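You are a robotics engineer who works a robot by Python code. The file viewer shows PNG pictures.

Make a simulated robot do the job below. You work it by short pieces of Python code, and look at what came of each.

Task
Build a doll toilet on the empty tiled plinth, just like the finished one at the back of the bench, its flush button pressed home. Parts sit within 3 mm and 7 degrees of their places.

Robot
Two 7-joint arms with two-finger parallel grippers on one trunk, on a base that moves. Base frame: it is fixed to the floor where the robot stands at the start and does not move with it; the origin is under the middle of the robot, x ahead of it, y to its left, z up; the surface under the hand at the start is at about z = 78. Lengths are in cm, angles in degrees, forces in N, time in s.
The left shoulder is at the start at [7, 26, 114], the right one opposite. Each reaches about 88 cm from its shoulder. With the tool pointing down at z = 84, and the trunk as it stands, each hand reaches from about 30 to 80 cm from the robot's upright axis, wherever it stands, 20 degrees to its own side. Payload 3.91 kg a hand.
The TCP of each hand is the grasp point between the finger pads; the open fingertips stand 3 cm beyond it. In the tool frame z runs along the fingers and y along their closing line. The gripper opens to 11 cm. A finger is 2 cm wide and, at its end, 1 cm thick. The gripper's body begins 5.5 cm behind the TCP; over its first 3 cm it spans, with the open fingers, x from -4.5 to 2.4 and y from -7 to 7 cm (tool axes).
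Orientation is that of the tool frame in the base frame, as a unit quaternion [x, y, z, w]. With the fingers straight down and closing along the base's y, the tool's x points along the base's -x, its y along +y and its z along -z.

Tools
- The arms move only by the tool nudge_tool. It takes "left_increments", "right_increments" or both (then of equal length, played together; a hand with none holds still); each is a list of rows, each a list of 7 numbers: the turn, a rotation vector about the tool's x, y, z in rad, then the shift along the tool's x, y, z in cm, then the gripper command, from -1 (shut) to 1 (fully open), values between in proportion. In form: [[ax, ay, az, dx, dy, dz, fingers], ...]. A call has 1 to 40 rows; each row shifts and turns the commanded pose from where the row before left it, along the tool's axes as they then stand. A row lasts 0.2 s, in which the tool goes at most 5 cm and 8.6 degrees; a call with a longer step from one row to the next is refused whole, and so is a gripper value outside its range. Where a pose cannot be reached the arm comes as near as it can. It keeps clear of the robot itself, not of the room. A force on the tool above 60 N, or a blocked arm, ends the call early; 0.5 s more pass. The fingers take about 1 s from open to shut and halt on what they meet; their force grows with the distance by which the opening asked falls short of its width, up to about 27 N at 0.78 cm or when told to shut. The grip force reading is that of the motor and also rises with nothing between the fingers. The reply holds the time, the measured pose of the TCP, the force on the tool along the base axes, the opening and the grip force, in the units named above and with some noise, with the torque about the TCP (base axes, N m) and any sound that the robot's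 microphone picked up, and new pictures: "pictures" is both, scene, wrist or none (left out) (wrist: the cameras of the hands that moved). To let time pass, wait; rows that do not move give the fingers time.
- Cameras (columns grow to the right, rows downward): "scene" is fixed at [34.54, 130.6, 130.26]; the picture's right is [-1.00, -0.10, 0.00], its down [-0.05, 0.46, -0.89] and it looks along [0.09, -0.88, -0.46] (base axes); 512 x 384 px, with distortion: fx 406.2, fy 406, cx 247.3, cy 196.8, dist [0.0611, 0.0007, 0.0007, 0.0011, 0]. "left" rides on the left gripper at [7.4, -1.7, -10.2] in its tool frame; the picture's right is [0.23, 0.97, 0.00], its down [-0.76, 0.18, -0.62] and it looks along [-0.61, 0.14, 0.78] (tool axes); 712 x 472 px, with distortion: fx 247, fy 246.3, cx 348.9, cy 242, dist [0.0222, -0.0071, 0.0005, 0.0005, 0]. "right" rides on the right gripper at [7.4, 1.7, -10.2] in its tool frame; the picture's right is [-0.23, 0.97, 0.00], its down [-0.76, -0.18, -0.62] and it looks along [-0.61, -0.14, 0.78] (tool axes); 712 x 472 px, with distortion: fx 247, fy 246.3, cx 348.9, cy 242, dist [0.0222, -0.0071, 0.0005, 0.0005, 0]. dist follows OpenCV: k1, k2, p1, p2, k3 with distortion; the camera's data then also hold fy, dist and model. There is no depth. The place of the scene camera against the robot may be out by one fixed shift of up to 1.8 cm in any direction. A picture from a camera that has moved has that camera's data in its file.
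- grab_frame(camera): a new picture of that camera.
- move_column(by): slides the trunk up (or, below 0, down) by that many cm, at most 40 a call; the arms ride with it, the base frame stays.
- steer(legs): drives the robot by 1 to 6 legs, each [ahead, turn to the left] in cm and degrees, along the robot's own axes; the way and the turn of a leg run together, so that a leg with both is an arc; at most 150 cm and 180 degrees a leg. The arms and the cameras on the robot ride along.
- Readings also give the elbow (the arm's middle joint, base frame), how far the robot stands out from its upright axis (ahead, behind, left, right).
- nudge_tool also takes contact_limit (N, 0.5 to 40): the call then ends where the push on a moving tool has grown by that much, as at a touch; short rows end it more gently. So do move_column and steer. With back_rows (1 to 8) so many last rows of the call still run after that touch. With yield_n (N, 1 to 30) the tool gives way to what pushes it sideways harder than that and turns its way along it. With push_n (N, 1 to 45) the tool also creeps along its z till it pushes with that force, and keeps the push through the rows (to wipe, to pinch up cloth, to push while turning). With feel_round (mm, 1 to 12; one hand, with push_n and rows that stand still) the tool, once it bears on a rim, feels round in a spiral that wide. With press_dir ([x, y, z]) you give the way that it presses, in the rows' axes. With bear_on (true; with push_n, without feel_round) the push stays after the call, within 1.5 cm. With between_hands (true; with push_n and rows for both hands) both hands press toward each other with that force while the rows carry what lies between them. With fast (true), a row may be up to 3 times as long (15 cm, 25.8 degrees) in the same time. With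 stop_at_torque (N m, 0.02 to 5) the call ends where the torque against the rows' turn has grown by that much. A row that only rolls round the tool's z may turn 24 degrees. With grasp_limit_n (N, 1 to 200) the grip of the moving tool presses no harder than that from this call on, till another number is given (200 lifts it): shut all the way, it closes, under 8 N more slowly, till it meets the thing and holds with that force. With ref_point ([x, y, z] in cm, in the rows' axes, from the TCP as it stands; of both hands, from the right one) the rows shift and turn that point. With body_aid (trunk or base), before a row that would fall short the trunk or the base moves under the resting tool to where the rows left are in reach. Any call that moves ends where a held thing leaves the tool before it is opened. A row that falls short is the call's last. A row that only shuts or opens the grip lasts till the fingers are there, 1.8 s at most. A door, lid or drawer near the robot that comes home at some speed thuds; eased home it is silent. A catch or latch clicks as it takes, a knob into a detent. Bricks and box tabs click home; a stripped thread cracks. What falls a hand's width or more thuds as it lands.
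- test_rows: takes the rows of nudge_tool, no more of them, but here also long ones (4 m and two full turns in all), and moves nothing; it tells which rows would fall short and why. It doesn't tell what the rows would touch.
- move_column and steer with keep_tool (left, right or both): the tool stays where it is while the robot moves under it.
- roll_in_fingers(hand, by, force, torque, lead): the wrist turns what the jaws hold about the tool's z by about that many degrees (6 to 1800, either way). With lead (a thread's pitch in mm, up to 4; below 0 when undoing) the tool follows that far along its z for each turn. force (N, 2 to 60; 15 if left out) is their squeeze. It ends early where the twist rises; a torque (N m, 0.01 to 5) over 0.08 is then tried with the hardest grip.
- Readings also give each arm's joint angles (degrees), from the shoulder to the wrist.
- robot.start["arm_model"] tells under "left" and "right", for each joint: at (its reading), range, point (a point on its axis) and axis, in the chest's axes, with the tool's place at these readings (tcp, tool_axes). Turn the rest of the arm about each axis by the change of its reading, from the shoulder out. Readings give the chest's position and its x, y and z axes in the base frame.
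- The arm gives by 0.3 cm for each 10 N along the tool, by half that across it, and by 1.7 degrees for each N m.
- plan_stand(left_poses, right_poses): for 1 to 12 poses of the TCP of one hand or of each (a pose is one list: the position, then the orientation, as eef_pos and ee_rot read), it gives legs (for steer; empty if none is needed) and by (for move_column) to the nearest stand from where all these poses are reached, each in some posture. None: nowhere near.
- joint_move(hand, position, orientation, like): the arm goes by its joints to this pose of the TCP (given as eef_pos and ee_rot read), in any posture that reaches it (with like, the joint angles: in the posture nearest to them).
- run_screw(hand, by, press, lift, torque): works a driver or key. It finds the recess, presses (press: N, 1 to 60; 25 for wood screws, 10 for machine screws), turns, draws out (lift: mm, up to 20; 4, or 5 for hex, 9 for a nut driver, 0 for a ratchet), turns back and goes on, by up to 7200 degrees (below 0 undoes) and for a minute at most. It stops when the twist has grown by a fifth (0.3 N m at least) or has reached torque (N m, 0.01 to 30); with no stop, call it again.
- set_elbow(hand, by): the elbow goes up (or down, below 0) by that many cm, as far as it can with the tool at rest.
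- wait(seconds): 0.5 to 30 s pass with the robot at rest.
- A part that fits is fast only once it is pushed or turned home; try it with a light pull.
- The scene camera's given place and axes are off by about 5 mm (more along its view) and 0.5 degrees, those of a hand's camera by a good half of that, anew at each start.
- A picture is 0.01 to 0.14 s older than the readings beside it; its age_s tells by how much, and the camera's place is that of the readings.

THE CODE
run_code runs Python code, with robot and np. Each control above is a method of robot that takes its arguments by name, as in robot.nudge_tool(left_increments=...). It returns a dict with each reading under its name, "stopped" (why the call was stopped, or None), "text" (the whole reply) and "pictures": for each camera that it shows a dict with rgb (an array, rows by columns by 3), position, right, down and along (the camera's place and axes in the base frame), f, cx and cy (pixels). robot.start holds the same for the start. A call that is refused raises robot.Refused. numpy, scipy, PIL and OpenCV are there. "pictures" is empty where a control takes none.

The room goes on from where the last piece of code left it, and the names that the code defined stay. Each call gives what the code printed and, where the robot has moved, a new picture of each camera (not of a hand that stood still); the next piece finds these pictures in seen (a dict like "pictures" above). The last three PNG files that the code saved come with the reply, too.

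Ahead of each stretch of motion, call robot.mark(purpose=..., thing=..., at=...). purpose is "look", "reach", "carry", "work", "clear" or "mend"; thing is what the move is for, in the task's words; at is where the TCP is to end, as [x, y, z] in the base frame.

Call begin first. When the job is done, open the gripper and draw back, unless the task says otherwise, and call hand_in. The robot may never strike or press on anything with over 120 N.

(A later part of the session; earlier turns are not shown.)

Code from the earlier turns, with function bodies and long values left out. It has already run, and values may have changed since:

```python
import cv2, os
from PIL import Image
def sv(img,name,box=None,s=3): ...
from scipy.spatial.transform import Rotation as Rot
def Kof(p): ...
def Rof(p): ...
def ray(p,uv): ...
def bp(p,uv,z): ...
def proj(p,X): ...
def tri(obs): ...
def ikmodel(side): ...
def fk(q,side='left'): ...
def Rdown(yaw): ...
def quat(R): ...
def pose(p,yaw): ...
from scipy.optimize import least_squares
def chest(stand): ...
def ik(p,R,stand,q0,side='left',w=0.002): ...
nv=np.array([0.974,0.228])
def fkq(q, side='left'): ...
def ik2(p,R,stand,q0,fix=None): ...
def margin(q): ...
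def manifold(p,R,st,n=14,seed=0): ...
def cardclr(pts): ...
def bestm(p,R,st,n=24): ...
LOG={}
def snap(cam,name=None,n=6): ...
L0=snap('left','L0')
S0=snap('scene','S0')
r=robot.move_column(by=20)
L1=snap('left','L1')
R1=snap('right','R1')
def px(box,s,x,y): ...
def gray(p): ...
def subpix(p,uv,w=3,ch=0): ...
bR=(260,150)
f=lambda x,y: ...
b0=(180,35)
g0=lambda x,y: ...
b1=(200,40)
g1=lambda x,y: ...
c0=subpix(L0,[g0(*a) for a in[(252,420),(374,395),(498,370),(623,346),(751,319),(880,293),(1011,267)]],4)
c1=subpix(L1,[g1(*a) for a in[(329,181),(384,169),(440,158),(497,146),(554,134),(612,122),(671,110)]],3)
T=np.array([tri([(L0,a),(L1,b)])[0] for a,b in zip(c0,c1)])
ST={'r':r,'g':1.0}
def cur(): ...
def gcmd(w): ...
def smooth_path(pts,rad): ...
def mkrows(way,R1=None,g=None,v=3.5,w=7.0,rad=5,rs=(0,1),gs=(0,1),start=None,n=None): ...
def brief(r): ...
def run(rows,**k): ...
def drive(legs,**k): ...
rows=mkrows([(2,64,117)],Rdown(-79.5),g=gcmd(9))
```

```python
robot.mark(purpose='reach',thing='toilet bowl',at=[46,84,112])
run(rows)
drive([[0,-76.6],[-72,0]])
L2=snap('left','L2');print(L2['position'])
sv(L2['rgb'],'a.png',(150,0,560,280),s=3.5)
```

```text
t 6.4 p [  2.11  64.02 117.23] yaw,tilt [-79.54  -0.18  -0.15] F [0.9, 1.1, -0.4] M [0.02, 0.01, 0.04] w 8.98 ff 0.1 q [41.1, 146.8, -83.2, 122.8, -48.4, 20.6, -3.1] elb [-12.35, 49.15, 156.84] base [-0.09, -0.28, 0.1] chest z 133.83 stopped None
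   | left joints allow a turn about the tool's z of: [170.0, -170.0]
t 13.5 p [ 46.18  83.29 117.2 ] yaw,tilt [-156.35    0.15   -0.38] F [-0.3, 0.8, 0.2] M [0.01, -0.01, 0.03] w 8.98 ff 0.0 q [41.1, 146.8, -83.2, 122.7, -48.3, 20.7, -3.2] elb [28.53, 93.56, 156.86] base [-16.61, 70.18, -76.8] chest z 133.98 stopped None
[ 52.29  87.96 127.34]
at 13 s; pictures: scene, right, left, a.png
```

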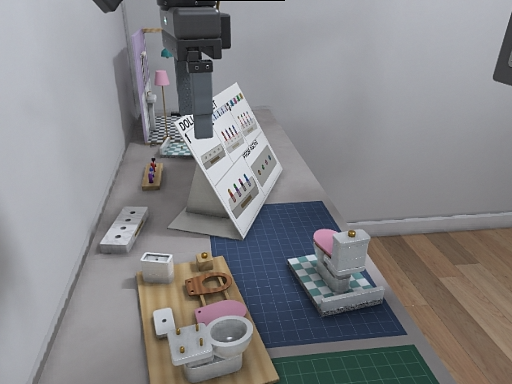

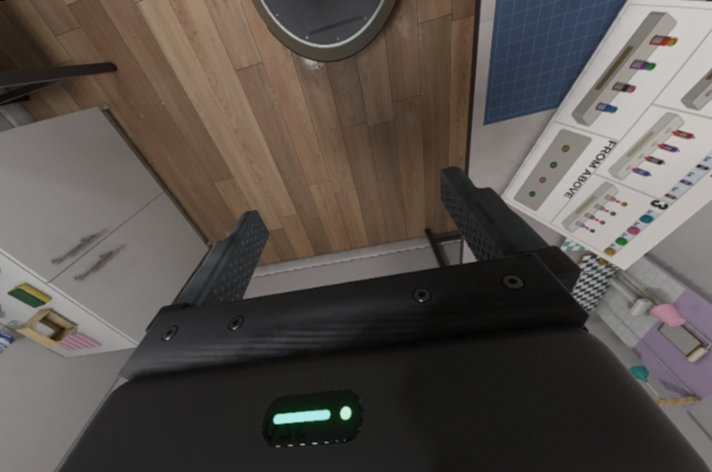

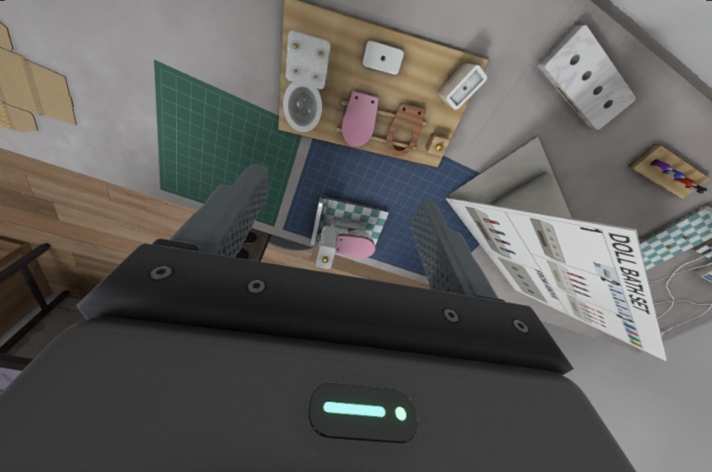

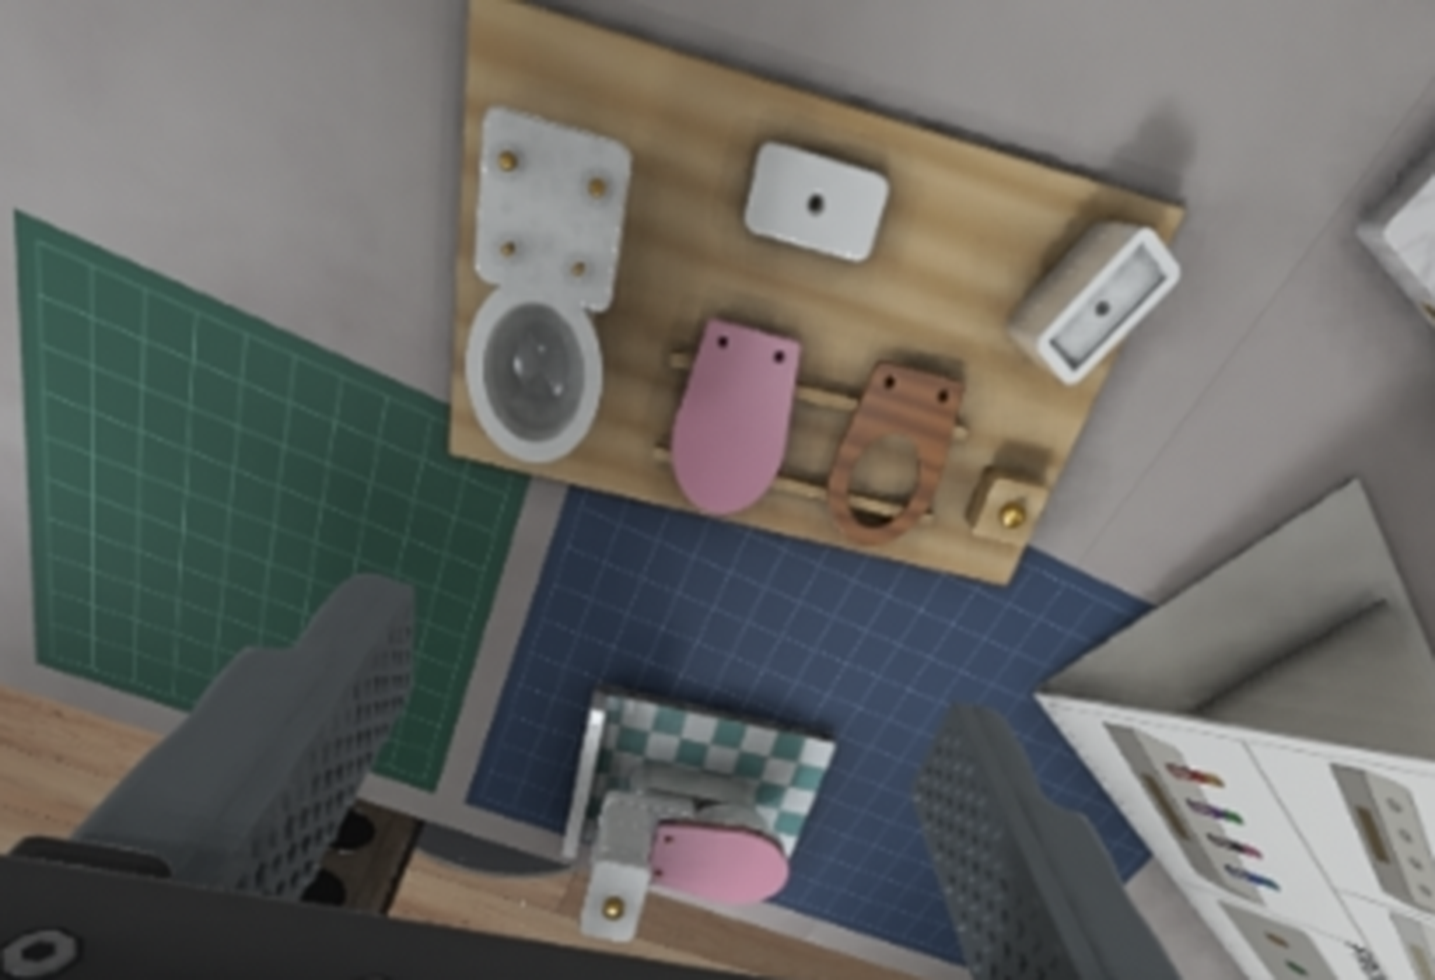

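```python
from PIL import ImageDraw
def zoom(p,name,box,s=8,pts=None,curves=None,grid=True,gam=None):
    a=p['rgbf'] if 'rgbf' in p else p['rgb'].astype(np.float32)
    x0,y0,x1,y1=box
    M=np.array([[1/s,0,x0],[0,1/s,y0]],float)
    im=cv2.warpAffine(a.astype(np.float32),M,(int((x1-x0)*s),int((y1-y0)*s)),flags=cv2.INTER_CUBIC|cv2.WARP_INVERSE_MAP)
    if gam: im=(im-gam[0])/(gam[1]-gam[0])*255
    I=Image.fromarray(np.clip(im,0,255).astype(np.uint8));D=ImageDraw.Draw(I)
    if grid:
        for x in range((x0+9)//10*10,x1,10): D.line([((x-x0)*s,0),((x-x0)*s,8)],fill=(255,255,0));D.text(((x-x0)*s+2,8),str(x),fill=(255,255,0))
        for y in range((y0+9)//10*10,y1,10): D.line([(0,(y-y0)*s),(8,(y-y0)*s)],fill=(255,255,0));D.text((10,(y-y0)*s-5),str(y),fill=(255,255,0))
    for q in (pts if pts is not None else []):
        x,y=(q[0]-x0)*s,(q[1]-y0)*s;D.line([(x-5,y),(x+5,y)],fill=(255,0,0));D.line([(x,y-5),(x,y+5)],fill=(255,0,0))
    cols=[(255,0,0),(0,255,0),(0,120,255),(255,0,255),(255,255,0),(0,255,255)]
    for i,c in enumerate(curves or []): D.line([((u-x0)*s,(v-y0)*s) for u,v in c],fill=cols[i%6])
    I.save(name)
def blob(p,uv,r=3,mode='dark'):
    a=p['rgbf'];g={'dark':-a.mean(2),'gold':a[:,:,0]+0.0*a[:,:,1]-a[:,:,2],'blue':-a[:,:,2],'red':-a[:,:,0]}[mode]
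    c=np.array(uv,float)
    for it in range(8):
        x0,y0=int(round(c[0])),int(round(c[1]));k=int(r+3)
        ys,xs=np.mgrid[max(0,y0-k):y0+k+1,x0-k:x0+k+1];v=g[ys,xs];d=np.hypot(xs-c[0],ys-c[1])
        ring=(d>r)&(d<=r+1.5);A=np.c_[np.ones(ring.sum()),xs[ring]-c[0],ys[ring]-c[1]];co=np.linalg.lstsq(A,v[ring],rcond=None)[0]
        w=(v-(co[0]+co[1]*(xs-c[0])+co[2]*(ys-c[1])));w=np.clip(w-0.15*w[d<r].max(),0,None)*np.clip(r+0.5-d,0,1)
        c=np.array([(w*xs).sum(),(w*ys).sum()])/w.sum()
    return c
zoom(L2,'a.png',(300,185,400,275),12)
zoom(L2,'b.png',(270,20,500,170),6)
zoom(L1,'c.png',(240,35,370,145),10)
```

```text
at 13 s; pictures: a.png, b.png, c.png
```

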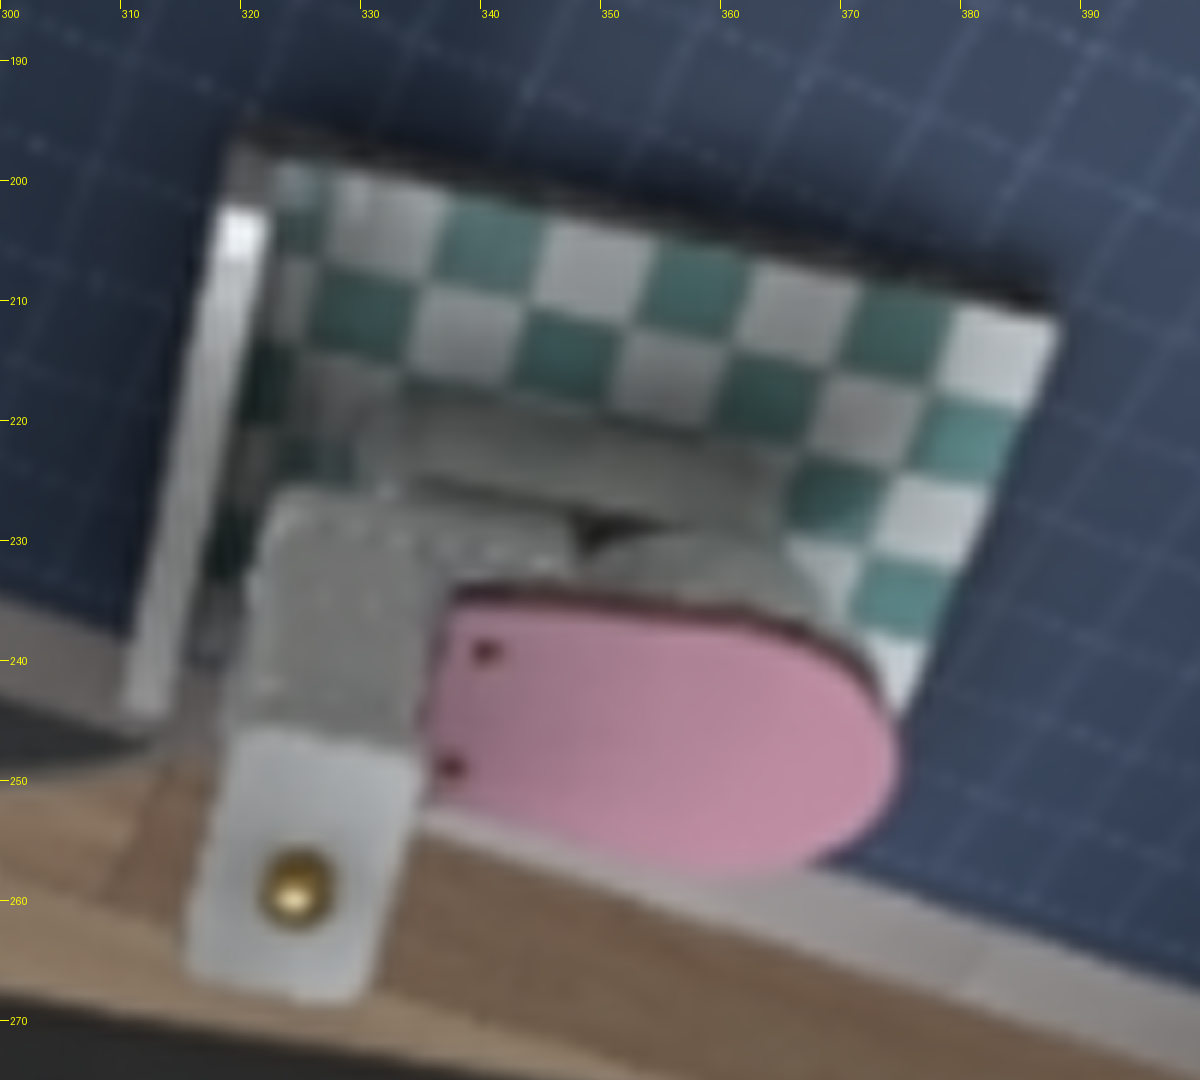

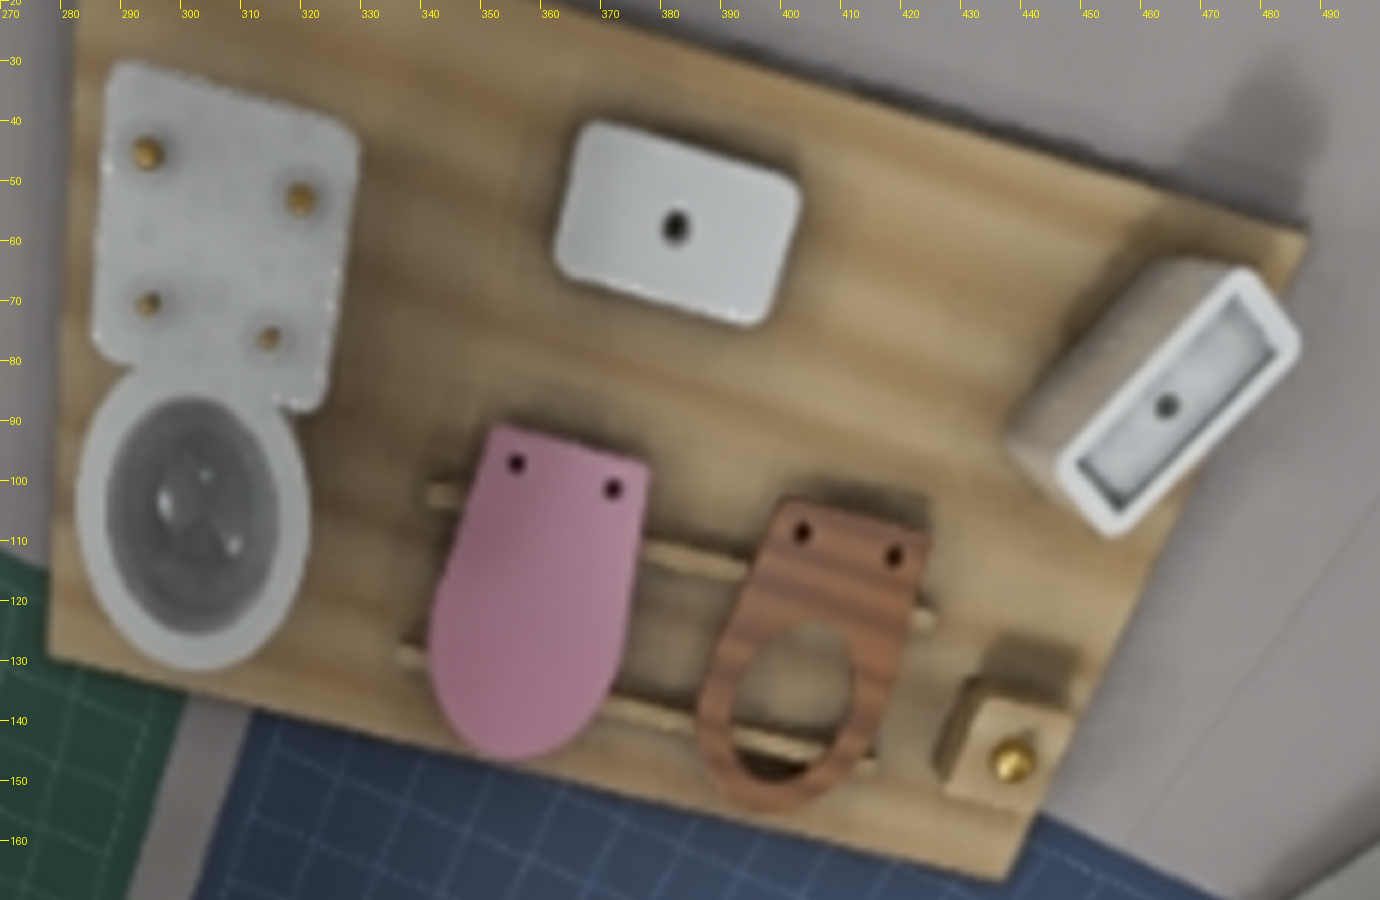

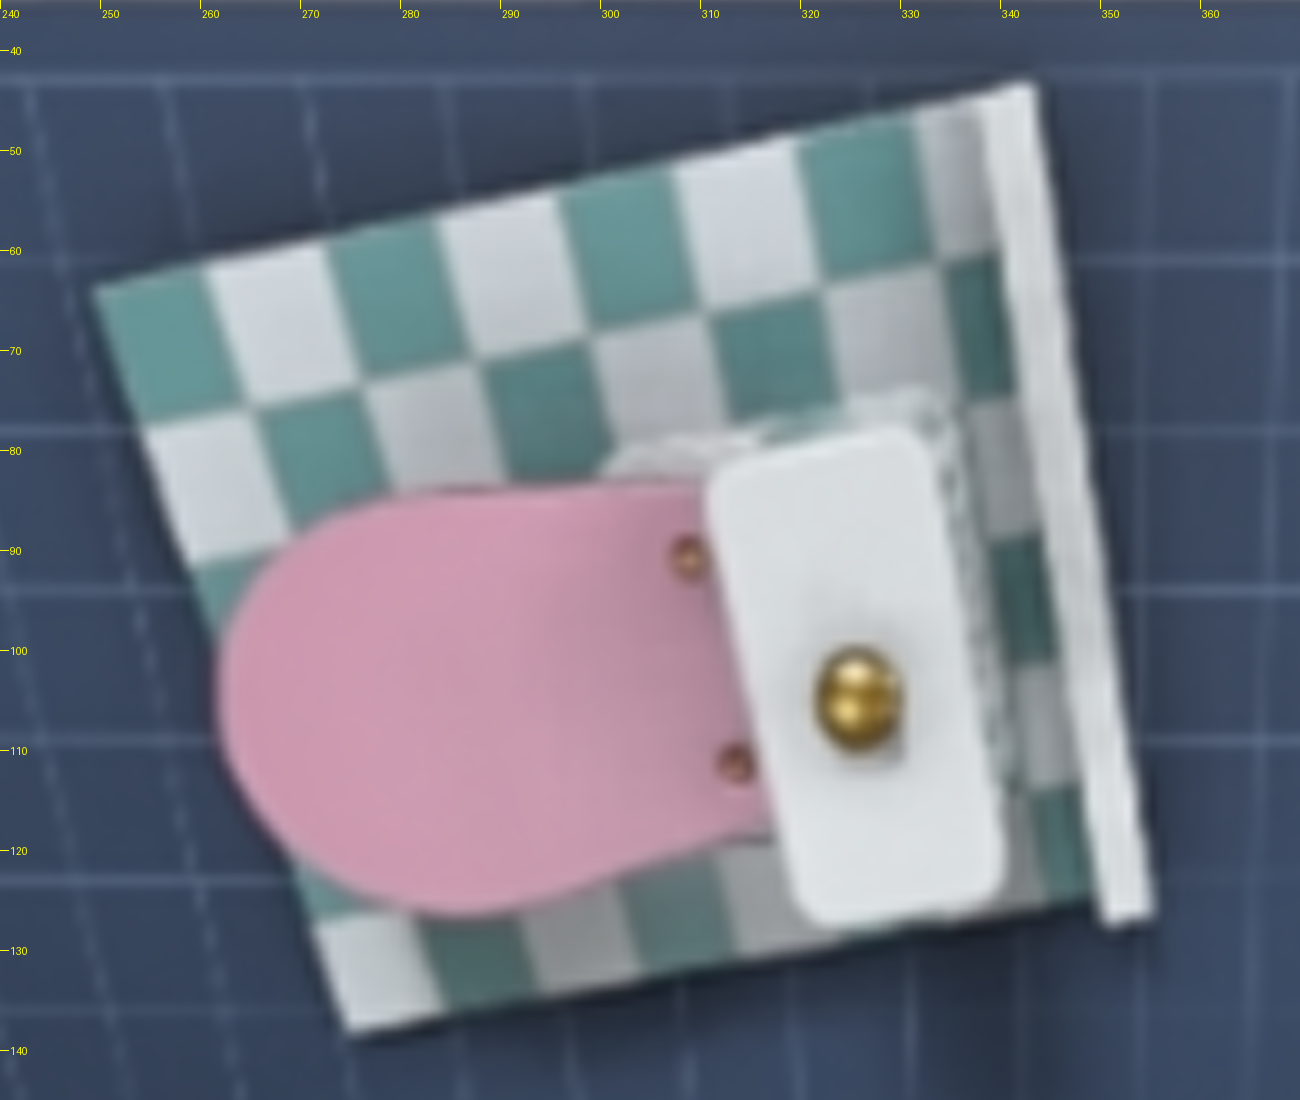

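```python
from scipy.ndimage import map_coordinates
MOUNT=np.zeros(6)  # rotvec (deg) and shift (cm), camera axes
def adj(p,m=None,d=None):
    m=MOUNT if m is None else m
    R=Rof(p);t=np.array(p['position'],float)
    if d is not None: m=m+d
    q=dict(p);R2=R@Rot.from_rotvec(np.radians(m[:3])).as_matrix()
    q['position']=t+R@m[3:];q['right'],q['down'],q['along']=R2.T;return q
def proj(p,X):
    X=np.array(X,float).reshape(-1,3);Xc=(X-np.array(p['position']))@Rof(p)
    x=Xc[:,0]/Xc[:,2];y=Xc[:,1]/Xc[:,2];k1,k2,p1,p2,k3=p['dist'];r2=x*x+y*y;f_=1+k1*r2+k2*r2*r2+k3*r2**3
    return np.c_[p['f']*(x*f_+2*p1*x*y+p2*(r2+2*x*x))+p['cx'],p['fy']*(y*f_+p1*(r2+2*y*y)+2*p2*x*y)+p['cy']]
def samp(g,uv): return map_coordinates(g,[uv[...,1],uv[...,0]],order=3,mode='nearest')
def edges(g,uv,nn,sr=2.5,pol=None):
    s=np.arange(-sr-1,sr+1.01,0.1)
    pr=samp(g,uv[:,None,:]+s[None,:,None]*nn[:,None,:])
    gr=(pr[:,10:]-pr[:,:-10]);sc=s[5:-5]
    gr=np.abs(gr) if pol is None else gr*np.reshape(pol,(-1,1))
    ok=np.abs(sc)<=sr;gm=np.where(ok,gr,-1e9);k=gm.argmax(1);mx=gm.max(1)
    w=np.clip(gr-0.6*mx[:,None],0,None)*(np.abs(sc[None]-sc[k][:,None])<1.5)
    o=(w*sc).sum(1)/np.maximum(w.sum(1),1e-9)
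    good=np.abs(sc[k])<sr-0.15
    return uv+o[:,None]*nn,np.where(good,mx,0)
def normals(p,X,N):
    # image normal of an edge through X with in-plane outward normal N (edge runs along z x N)
    T=np.cross([0,0,1.],N);uv=proj(p,X);t=proj(p,X+0.02*T)-uv;t/=np.linalg.norm(t,axis=1)[:,None]
    n=np.c_[t[:,1],-t[:,0]];sg=np.sign(((proj(p,X+0.02*N)-uv)*n).sum(1));return uv,n*sg[:,None]
def W(o,X):
    c,s=np.cos(np.radians(o[3])),np.sin(np.radians(o[3]));X=np.array(X,float).reshape(-1,3)
    return np.c_[o[0]+c*X[:,0]-s*X[:,1],o[1]+s*X[:,0]+c*X[:,1],o[2]+X[:,2]]
def Wd(o,N): return W([0,0,0,o[3]],N)
TX=[];TN=[];TPOL=[]
teal=lambda x,y:(np.floor(x/2)+np.floor(y/2))%2==0
for i in range(-3,4):
    for j in range(-3,3):
        for u in(0.6,1,1.4): TX.append((2*i,2*j+u,0));TN.append((1,0,0));TPOL.append(1 if teal(2*i-1,2*j+1) else -1)
for j in range(-2,3):
    for i in range(-4,3):
        for u in(0.6,1,1.4): TX.append((2*i+u,2*j,0));TN.append((0,1,0));TPOL.append(1 if teal(2*i+1,2*j-1) else -1)
TX=np.array(TX,float);TN=np.array(TN,float);TPOL=np.array(TPOL)
def tile_meas(p,o,sr=2.5,sc=1.0):
    X=W(o,TX*sc);N=Wd(o,TN);uv,nn=normals(p,X,N);a=p['rgbf']
    m,q=edges(a[:,:,0],uv,nn,sr,TPOL)
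    ok=(q>6)&(uv[:,0]>5)&(uv[:,0]<706)&(uv[:,1]>5)&(uv[:,1]<466)
    for dd in(0.5,0.9):
        ut=proj(p,X-dd*N*TPOL[:,None])+(m-uv);uw=proj(p,X+dd*N*TPOL[:,None])+(m-uv)
        ct=np.stack([samp(a[:,:,k],ut) for k in range(3)],1);cw=np.stack([samp(a[:,:,k],uw) for k in range(3)],1)
        ok&=((ct[:,1]-ct[:,0])/ct[:,1]>0.2)&(np.abs(cw[:,1]-cw[:,0])/cw[:,1]<0.08)&(cw[:,0]>ct[:,0]*1.5)&(np.abs(ct[:,2]-ct[:,1])<0.15*ct[:,1])
    return np.where(ok)[0],m[ok],nn[ok]
def fit_pts_pose(p,Xl,uv,o0,fixz=True):
    def f(v):
        o=[v[0],v[1],o0[2] if fixz else v[3],v[2]];return (proj(p,W(o,Xl))-uv).ravel()
    s=least_squares(f,[o0[0],o0[1],o0[3],o0[2]]);v=s.x;return np.array([v[0],v[1],o0[2] if fixz else v[3],v[2]]),np.abs(s.fun).max()
Xl=np.array([(x,4,0) for x in range(-6,7,2)],float)
o0,e=fit_pts_pose(L0,Xl,c0,[24,66,79.2,113]);o1,e1=fit_pts_pose(L1,Xl,c1,[24,66,79.2,113])
c2=np.array([(376.9,217.7),(368.4,216),(360.2,214.3),(352,212.3),(343.6,210.6),(335,208.8),(326.4,207)])
o2,e2=fit_pts_pose(L2,Xl*[1,-1,1],c2,[24,66,79.2,113]);print(o0,e,o1,e1,o2,e2)
TM={}
for nm,o in(('L0',o0),('L1',o1),('L2',o2)):
    TM[nm]=tile_meas(LOG[nm],o);print(nm,len(TM[nm][0]))
zoom(L0,'a.png',(180,35,370,205),6,TM['L0'][1]);zoom(L1,'b.png',(240,35,370,145),8,TM['L1'][1]);zoom(L2,'c.png',(300,185,400,275),9,TM['L2'][1])
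```

```text
[ 24.48  66.66  79.2  112.74] 0.2542868803254805 [ 24.38  66.68  79.2  112.74] 0.23148597051618935 [ 25.15  67.74  79.2  112.56] 0.3670908153067671
L0 63
L1 70
L2 76
at 13 s; pictures: a.png, b.png, c.png
```

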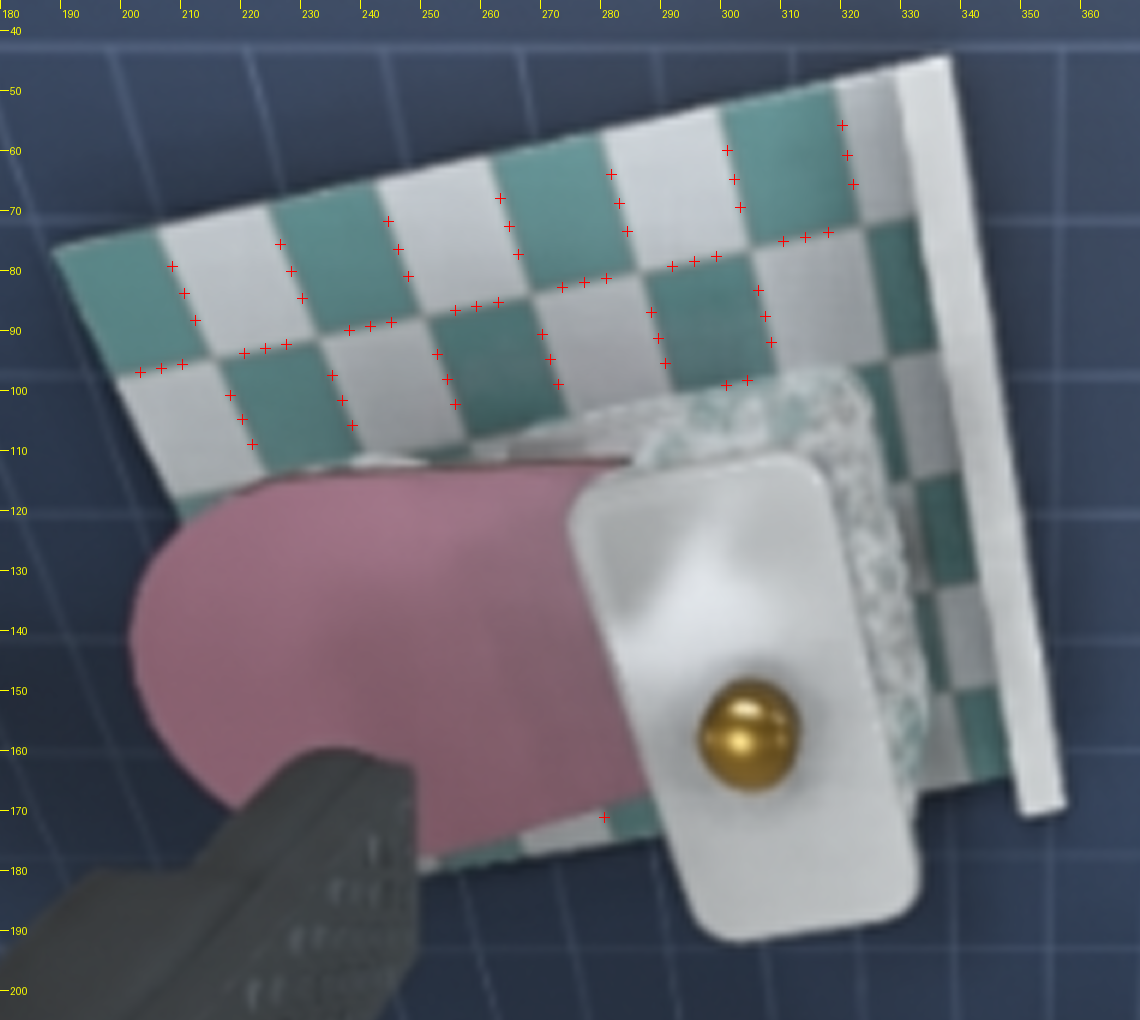

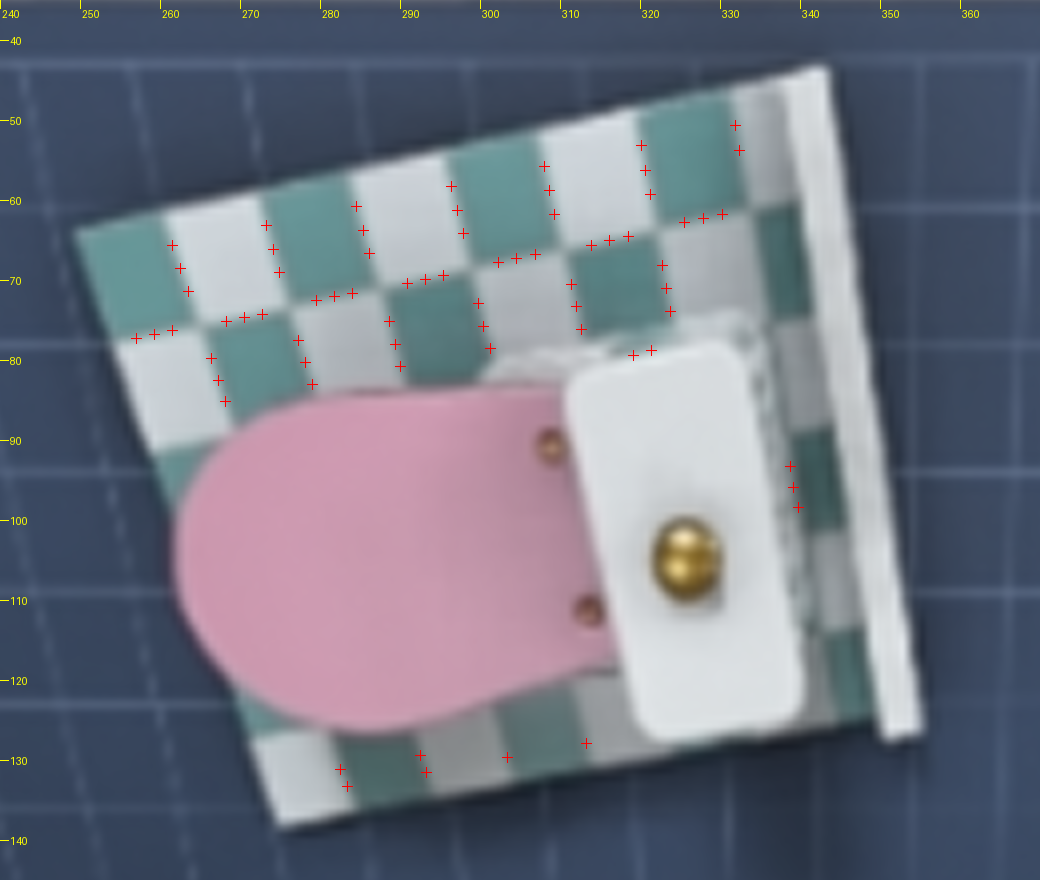

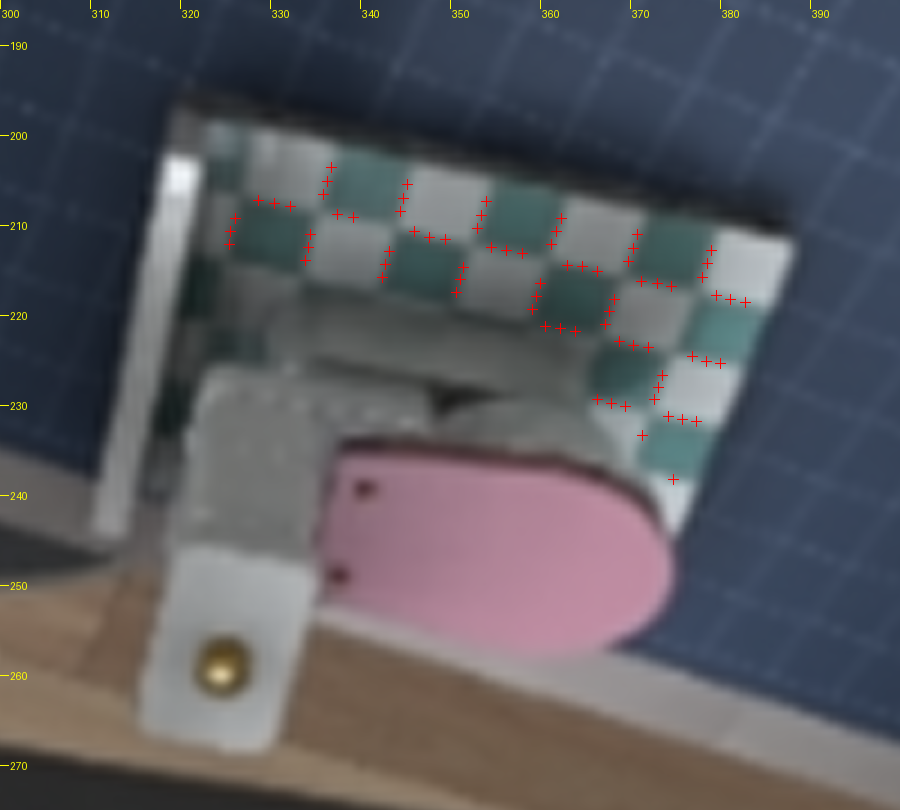

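```python
OBS=[]  # (picture name, point name, uv, sigma)
def addb(nm,pt,uv,r=3,mode='dark',sg=0.25):
    c=blob(LOG[nm],uv,r,mode) if mode else np.array(uv,float);OBS.append((nm,pt,c,sg));return c
for pt,a,b,m in[('seatA',g1(562,919),(419,112.6),'dark'),('seatB',g1(617,912),(403.6,108.6),'dark'),('lidA',g1(729,891),(372,101.3),'dark'),('lidB',g1(784,884),(356,97.2),'dark'),('clid',g1(753,987),(382.6,57.8),'dark'),('cist',g1(497,1056),(464.4,87.6),'dark')]:
    print(pt,addb('L1',pt,a,2,m),addb('L2',pt,b,3,m))
for pt,a,b in[('pegA',g1(937,1014),(320,53)),('pegB',g1(1011,1003),(294.5,45.5)),('pinA',g1(939,968),(314.8,76.2)),('pinB',g1(1003,960),(294.7,70.5))]:
    print(pt,addb('L1',pt,a,2.5,'blue',0.4),addb('L2',pt,b,3,'blue',0.4))
print(addb('L0','fbut',(305,157.3),10.5,'blue',0.4),addb('L1','fbut',(325.9,104.8),6.5,'blue',0.3),addb('L2','fbut',(324.7,259),4.5,'blue',0.3))
print(addb('L1','fpinA',(308.9,90.8),3,'blue',0.4),addb('L2','fpinA',(337.6,249),2,'blue',0.4),addb('L1','fpinB',(313.6,111.3),2.5,'blue',0.4),addb('L2','fpinB',(340.4,239.2),2,'blue',0.4))
TOBS={'L0':('F',TM['L0']),'L1':('F',TM['L1']),'L2':('F',TM['L2'])}
OBJ={'F':np.array([24.7,67.1,79.2,112.7])}
PT={}
def ba(verbose=True,ps=(0.05,0.06)):
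    global MOUNT
    pics=sorted({o[0] for o in OBS}|set(TOBS));pts=sorted({o[1] for o in OBS});objs=sorted({v[0] for v in TOBS.values()})
    for k in pts:
        if k not in PT: PT[k]=tri([(LOG[o[0]],o[2]) for o in OBS if o[1]==k])[0]
    x0=np.r_[MOUNT,np.zeros(6*len(pics)),np.concatenate([PT[k] for k in pts]),np.concatenate([OBJ[k] for k in objs]),1.0]
    by={n:[o for o in OBS if o[0]==n] for n in pics}
    def un(x):
        a=6;D=x[a:a+6*len(pics)].reshape(-1,6);a+=6*len(pics);P=dict(zip(pts,x[a:a+3*len(pts)].reshape(-1,3)));a+=3*len(pts)
        return x[:6],D,P,dict(zip(objs,x[a:-1].reshape(-1,4))),x[-1]
    def f(x,rep=False):
        m,D,P,O,sc=un(x);res=[m[:3]/0.3,m[3:]/0.25,(D[:,:3]/ps[0]).ravel(),(D[:,3:]/ps[1]).ravel(),[(sc-1)/0.0005]]
        for i,n in enumerate(pics):
            p=adj(LOG[n],m,D[i])
            if by[n]:
                e=proj(p,[P[o[1]] for o in by[n]])-np.array([o[2] for o in by[n]]);res.append((e/np.array([o[3] for o in by[n]])[:,None]).ravel())
                if rep: print(n,'pts rms',np.sqrt((e**2).mean()).round(2),'max',by[n][np.abs(e).max(1).argmax()][1],np.abs(e).max().round(2))
            if n in TOBS:
                k,(ix,mm,nn)=TOBS[n];e=((proj(p,W(O[k],TX[ix]*sc))-mm)*nn).sum(1);res.append(e/0.3)
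                if rep: print(n,'tile rms',e.std().round(2),'D',D[i])
        return np.concatenate(res)
    s=least_squares(f,x0,loss='soft_l1',f_scale=2);m,D,P,O,sc=un(s.x)
    MOUNT=m.copy();PT.update(P);OBJ.update(O)
    for i,n in enumerate(pics): LOG[n]['D']=D[i].copy()
    if verbose:
        f(s.x,True);C=np.linalg.inv(s.jac.T@s.jac);print('mount',m,'sd',np.sqrt(np.diag(C))[:6]);print(O,sc)
ba()
for k,v in PT.items(): print(k,v)
def Wi(o,X):
    c,s=np.cos(np.radians(o[3])),np.sin(np.radians(o[3]));X=np.array(X,float).reshape(-1,3)-np.array(o[:3])
    return np.c_[c*X[:,0]+s*X[:,1],-s*X[:,0]+c*X[:,1],X[:,2]]
print(Wi(OBJ['F'],[PT['fbut'],PT['fpinA'],PT['fpinB']]))
```

```text
seatA [311.76 223.8 ] [418.99 112.68]
seatB [322.93 222.04] [403.68 108.76]
lidA [345.2  217.92] [372.14 101.47]
lidB [356.29 216.42] [356.04  97.21]
clid [350.12 237.09] [382.59  57.76]
cist [299.25 250.63] [464.47  87.71]
pegA [387.07 242.14] [320.11  52.9 ]
pegB [401.93 240.33] [294.97  45.25]
pinA [387.42 233.42] [314.9   76.32]
pinB [400.16 231.68] [294.94  70.62]
[304.99 157.63] [325.94 105.62] [325.01 258.82]
[309.24  90.63] [337.16 249.12] [313.95 111.09] [340.62 239.39]
L0 pts rms 0.21 max fbut 0.28
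L0 tile rms 0.18 D [-0.   -0.    0.01  0.02  0.01  0.02]
L1 pts rms 0.09 max pegB 0.23
L1 tile rms 0.13 D [ 0.   -0.01  0.02 -0.01 -0.02 -0.01]
L2 pts rms 0.08 max fpinA 0.24
L2 tile rms 0.11 D [-0.01  0.02 -0.03  0.    0.02 -0.01]
mount [-0.36  0.06 -0.1   0.23  0.19  0.15] sd [0.12 0.19 0.24 0.12 0.19 0.22]
{'F': array([ 24.88,  67.  ,  79.15, 112.9 ])} 1.0000029616986081
cist [58.36 70.01 83.06]
clid [53.73 82.06 79.71]
fbut [23.12 71.33 91.94]
fpinA [22.75 68.36 86.63]
fpinB [25.35 69.4  86.59]
lidA [48.29 79.52 79.69]
lidB [47.17 82.08 79.78]
pegA [48.92 89.76 85.4 ]
pegB [47.59 92.84 85.46]
pinA [46.32 88.93 85.64]
pinB [45.21 91.49 85.66]
seatA [51.86 71.89 79.71]
seatB [50.7  74.47 79.73]
[[ 4.68 -0.06 12.78]
 [ 2.09  1.44  7.47]
 [ 2.03 -1.36  7.43]]
at 13 s; pictures: none, as the robot has not moved
```

```python
robot.mark(purpose='reach',thing='toilet bowl',at=[45.8,90.2,85.8])
rows=mkrows([(45.9,90.25,95.5)],Rdown(-156.5),g=gcmd(8.5))
print(robot.test_rows(left_increments=rows)['text'])
run(rows)
L3=snap('left','L3');print(L3['position'])
zoom(L3,'a.png',(240,20,440,250),5)
zoom(L3,'b.png',(400,40,640,260),5)
```

```text
every row is in reach
t 15.8 p [45.94 90.08 95.57] yaw,tilt [-156.35   -0.22    0.05] F [0.3, -0.1, -0.5] M [-0.02, 0.0, 0.01] w 8.55 ff 0.1 q [66.2, 130.8, -126.7, 107.6, -33.2, 0.5, -18.0] elb [34.8, 97.34, 141.39] base [-16.38, 70.02, -76.5] chest z 134.03 stopped None
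   | left joints allow a turn about the tool's z of: [170.0, -200.0]
[ 52.03  94.61 105.83]
at 16 s; pictures: scene, left, a.png, b.png
```

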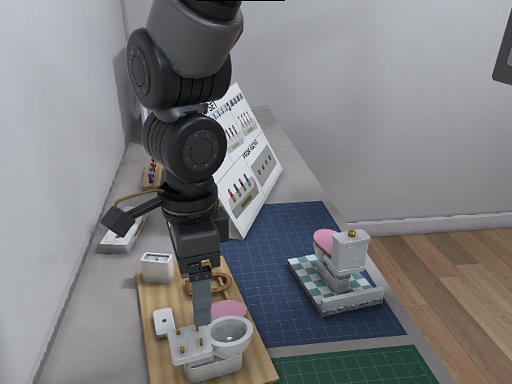

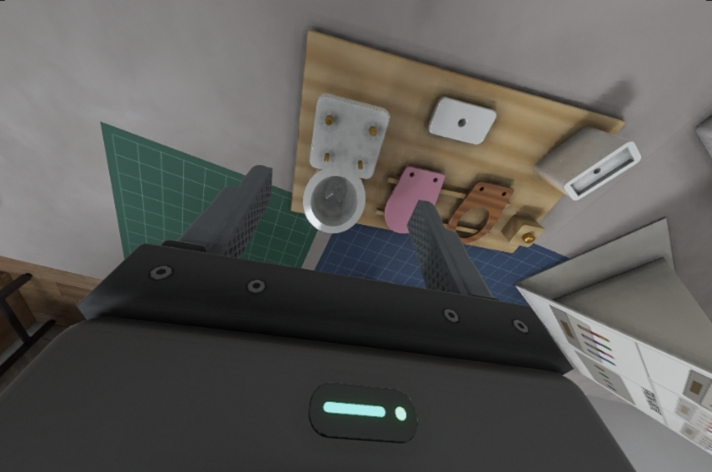

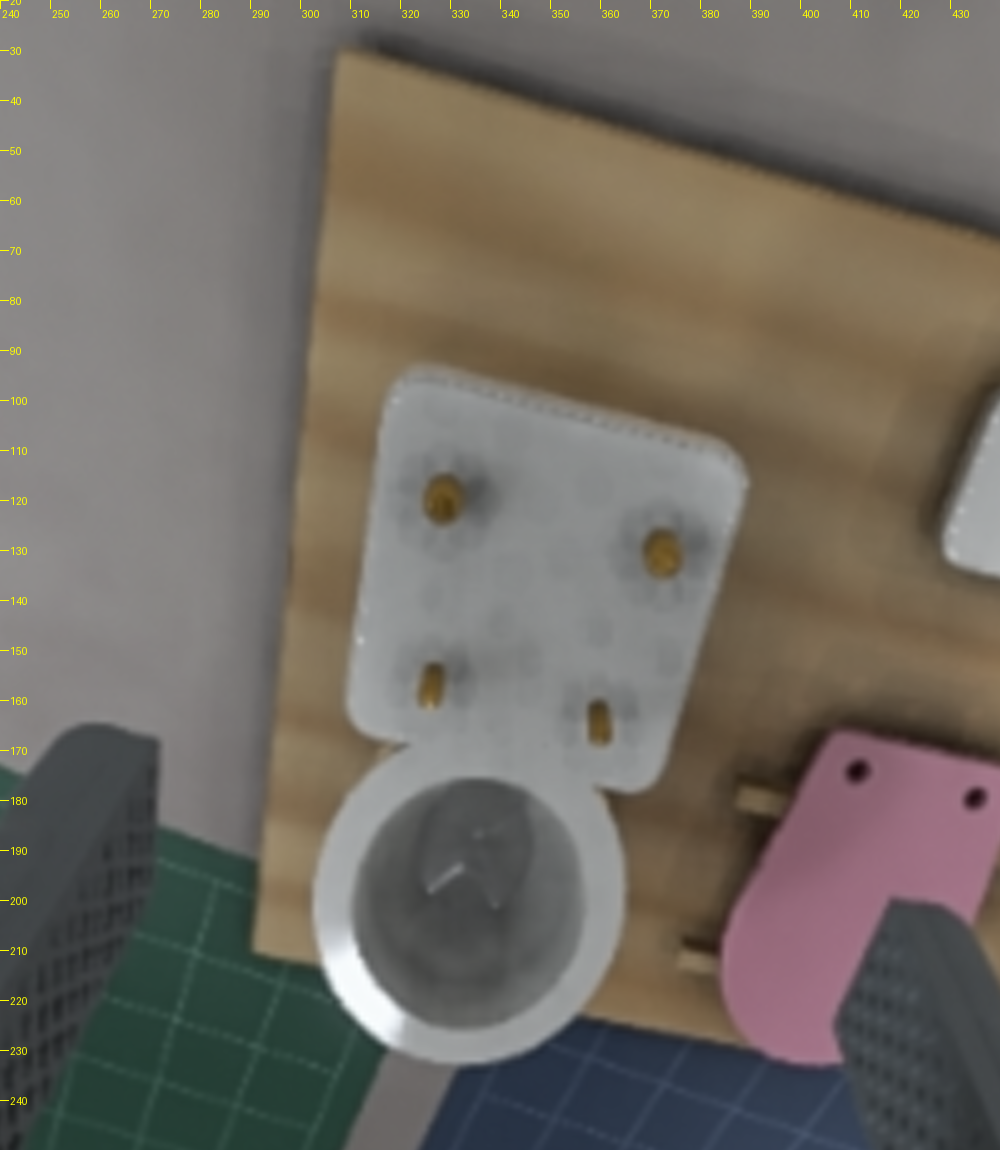

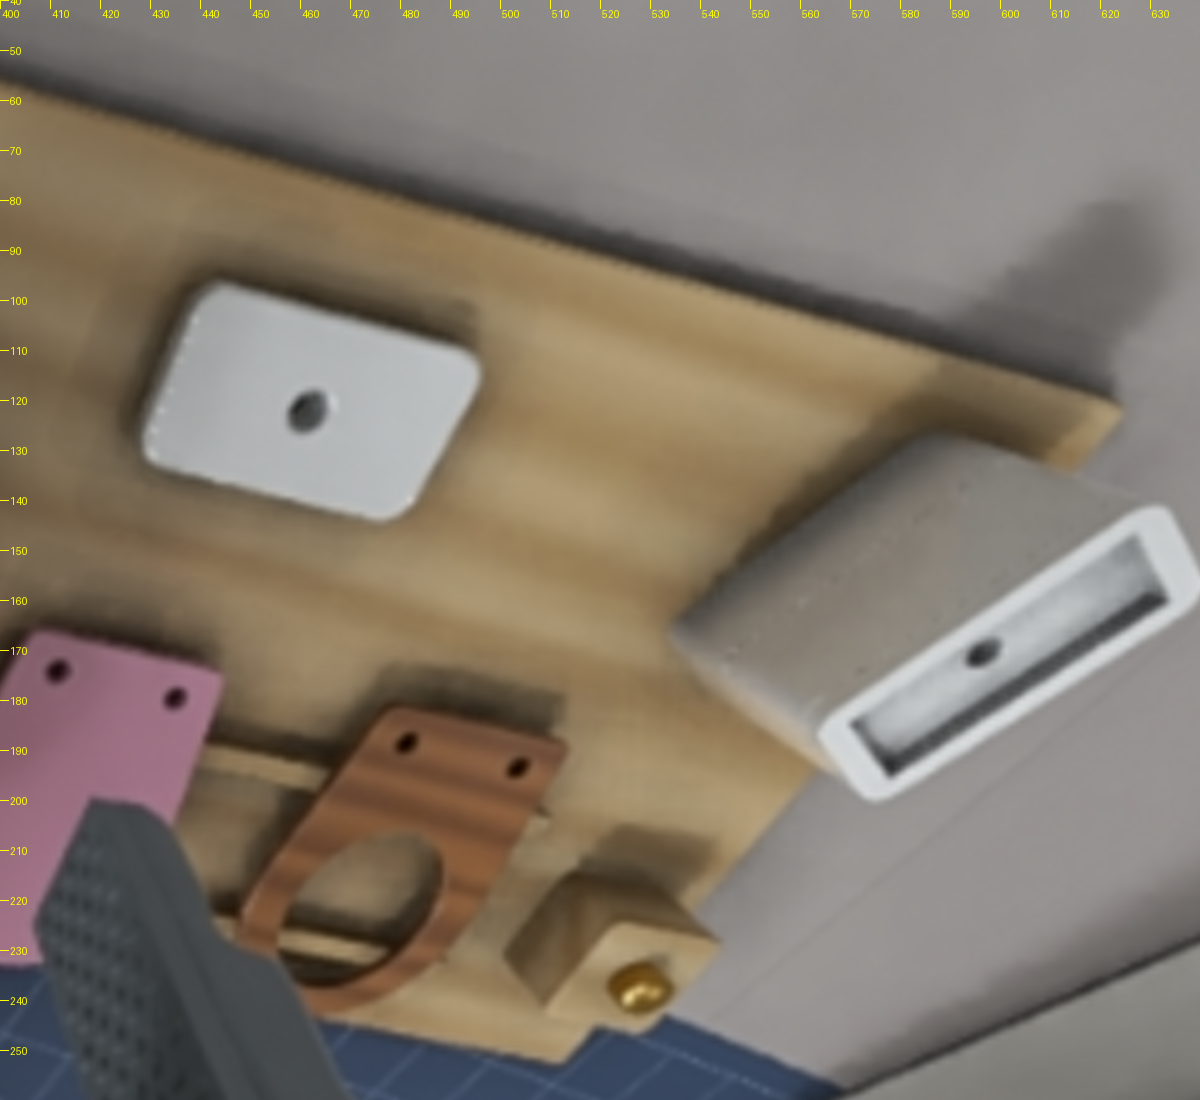

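```python
for pt,a,r_ in[('seatA',(503.5,193.3),3.5),('seatB',(481.2,188.5),3.5),('lidA',(435,179.4),3.5),('lidB',(411.5,174.2),3.5),('clid',(461.4,122.2),5.5),('cist',(596.5,170.5),4.2)]:
    print(pt,addb('L3',pt,a,r_,'dark'))
for pt,a,r_ in[('pegA',(372.4,130.6),6),('pegB',(328.5,119.7),6),('pinA',(359.8,164.4),5.5),('pinB',(326.2,157.2),5.5)]:
    print(pt,addb('L3',pt,a,r_,'blue',0.4))
for nm,pt,uv in[('L3','tr1',(307.4,29.8)),('L3','tr2',(290.5,210.3)),('L3','tr3',(512.6,252.6)),('L3','tr4',(624.6,121.6)),('L2','tr2',(277.6,129.6)),('L2','tr3',(437.5,167)),('L2','tr4',(488.3,58.6)),('L1','tr3',g1(349,780)),('L1','tr2',g1(1042,659)),('L1','tr1',g1(1055,982))]:
    addb(nm,pt,uv,mode=None,sg=0.6)
ba()
for k,v in PT.items(): print(k,v)
def A(nm): 
    p=LOG[nm];return adj(p,None,p.get('D'))
def toolpose(p):
    # tool pose from the nominal camera pose
    Rm=np.array([[0.2267,0.974,0],[-0.7635,0.1778,-0.6209],[-0.6048,0.1407,0.7838]]).T
    u,s,vt=np.linalg.svd(Rm);Rm=u@vt;R=Rof(p)@Rm.T
    return np.array(p['position'])-R@np.array([7.4,-1.7,-10.2]),R
def ortho(p,o,name,xr,yr,s=100,marks=None,gam=None):
    # local x to the right, local y up
    xs=np.arange(xr[0],xr[1],1/s);ys=np.arange(yr[1],yr[0],-1/s);gx,gy=np.meshgrid(xs,ys)
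    uv=proj(p,W(o,np.c_[gx.ravel(),gy.ravel(),np.zeros(gx.size)])).astype(np.float32)
    im=cv2.remap(p['rgbf'].astype(np.float32),uv[:,0].reshape(gx.shape),uv[:,1].reshape(gx.shape),cv2.INTER_CUBIC)
    if gam: im=(im-gam[0])/(gam[1]-gam[0])*255
    I=Image.fromarray(np.clip(im,0,255).astype(np.uint8));D=ImageDraw.Draw(I)
    for x in range(int(np.ceil(xr[0])),int(xr[1])+1):
        for y in range(int(np.ceil(yr[0])),int(yr[1])+1):
            u,v=(x-xr[0])*s,(yr[1]-y)*s;D.line([(u-3,v),(u+3,v)],fill=(255,255,0));D.line([(u,v-3),(u,v+3)],fill=(255,255,0))
            if y==int(np.ceil(yr[0]))+0: D.text((u+3,v-14),str(x),fill=(255,255,0))
            if x==int(np.ceil(xr[0])): D.text((u+5,v),str(y),fill=(255,255,0))
    for c in marks or []: D.line([((a[0]-xr[0])*s,(yr[1]-a[1])*s) for a in c],fill=(255,0,0))
    I.save(name)
tp,tR=toolpose(L3);print('tool',tp)
fing=lambda w,sg:np.array([(1,sg*w/2,0),(1,sg*w/2,3),(-1,sg*w/2,3),(-1,sg*w/2,0)])
cv=[proj(adj(L3),tp+fing(8.5,sg)@tR.T) for sg in(1,-1)]
zoom(L3,'a.png',(230,150,470,290),5,curves=cv,gam=(0,160))
mid=(PT['pinA']+PT['pinB'])/2
ortho(A('L3'),[mid[0],mid[1],85.0,23.5],'b.png',(-8.5,5.5),(-4,4),90)
ortho(A('L2'),[mid[0],mid[1],85.0,23.5],'c.png',(-8.5,5.5),(-4,4),90)
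```

```text
seatA [503.53 193.52]
seatB [481.3  188.57]
lidA [434.96 179.61]
lidB [411.45 174.18]
clid [461.28 122.26]
cist [596.25 170.64]
pegA [372.39 130.58]
pegB [328.71 119.98]
pinA [359.85 164.52]
pinB [326.37 156.88]
L0 pts rms 0.19 max fbut 0.23
L0 tile rms 0.18 D [-0.   -0.01  0.01  0.01  0.03  0.01]
L1 pts rms 0.14 max tr3 0.47
L1 tile rms 0.13 D [-0.01 -0.01  0.01 -0.   -0.   -0.04]
L2 pts rms 0.16 max pegB 0.5
L2 tile rms 0.11 D [-0.01  0.07 -0.02  0.05  0.04 -0.01]
L3 pts rms 0.1 max tr4 0.29
mount [-0.38 -0.02 -0.12  0.25  0.19  0.15] sd [0.11 0.18 0.22 0.12 0.18 0.22]
{'F': array([ 24.9 ,  66.97,  79.23, 112.88])} 0.9998895371981333
cist [58.36 69.98 83.18]
clid [53.73 82.02 79.8 ]
fbut [23.13 71.31 91.99]
fpinA [22.76 68.34 86.69]
fpinB [25.37 69.38 86.65]
lidA [48.29 79.47 79.81]
lidB [47.18 82.03 79.83]
pegA [48.92 89.7  85.5 ]
pegB [47.55 92.8  85.58]
pinA [46.32 88.87 85.74]
pinB [45.2  91.44 85.75]
seatA [51.85 71.85 79.86]
seatB [50.7  74.43 79.85]
tr1 [50.6  97.5  78.62]
tr2 [34.18 90.27 78.44]
tr3 [47.21 61.   78.55]
tr4 [63.57 68.42 78.58]
tool [45.97 90.04 95.63]
at 16 s; pictures: a.png, b.png, c.png
```

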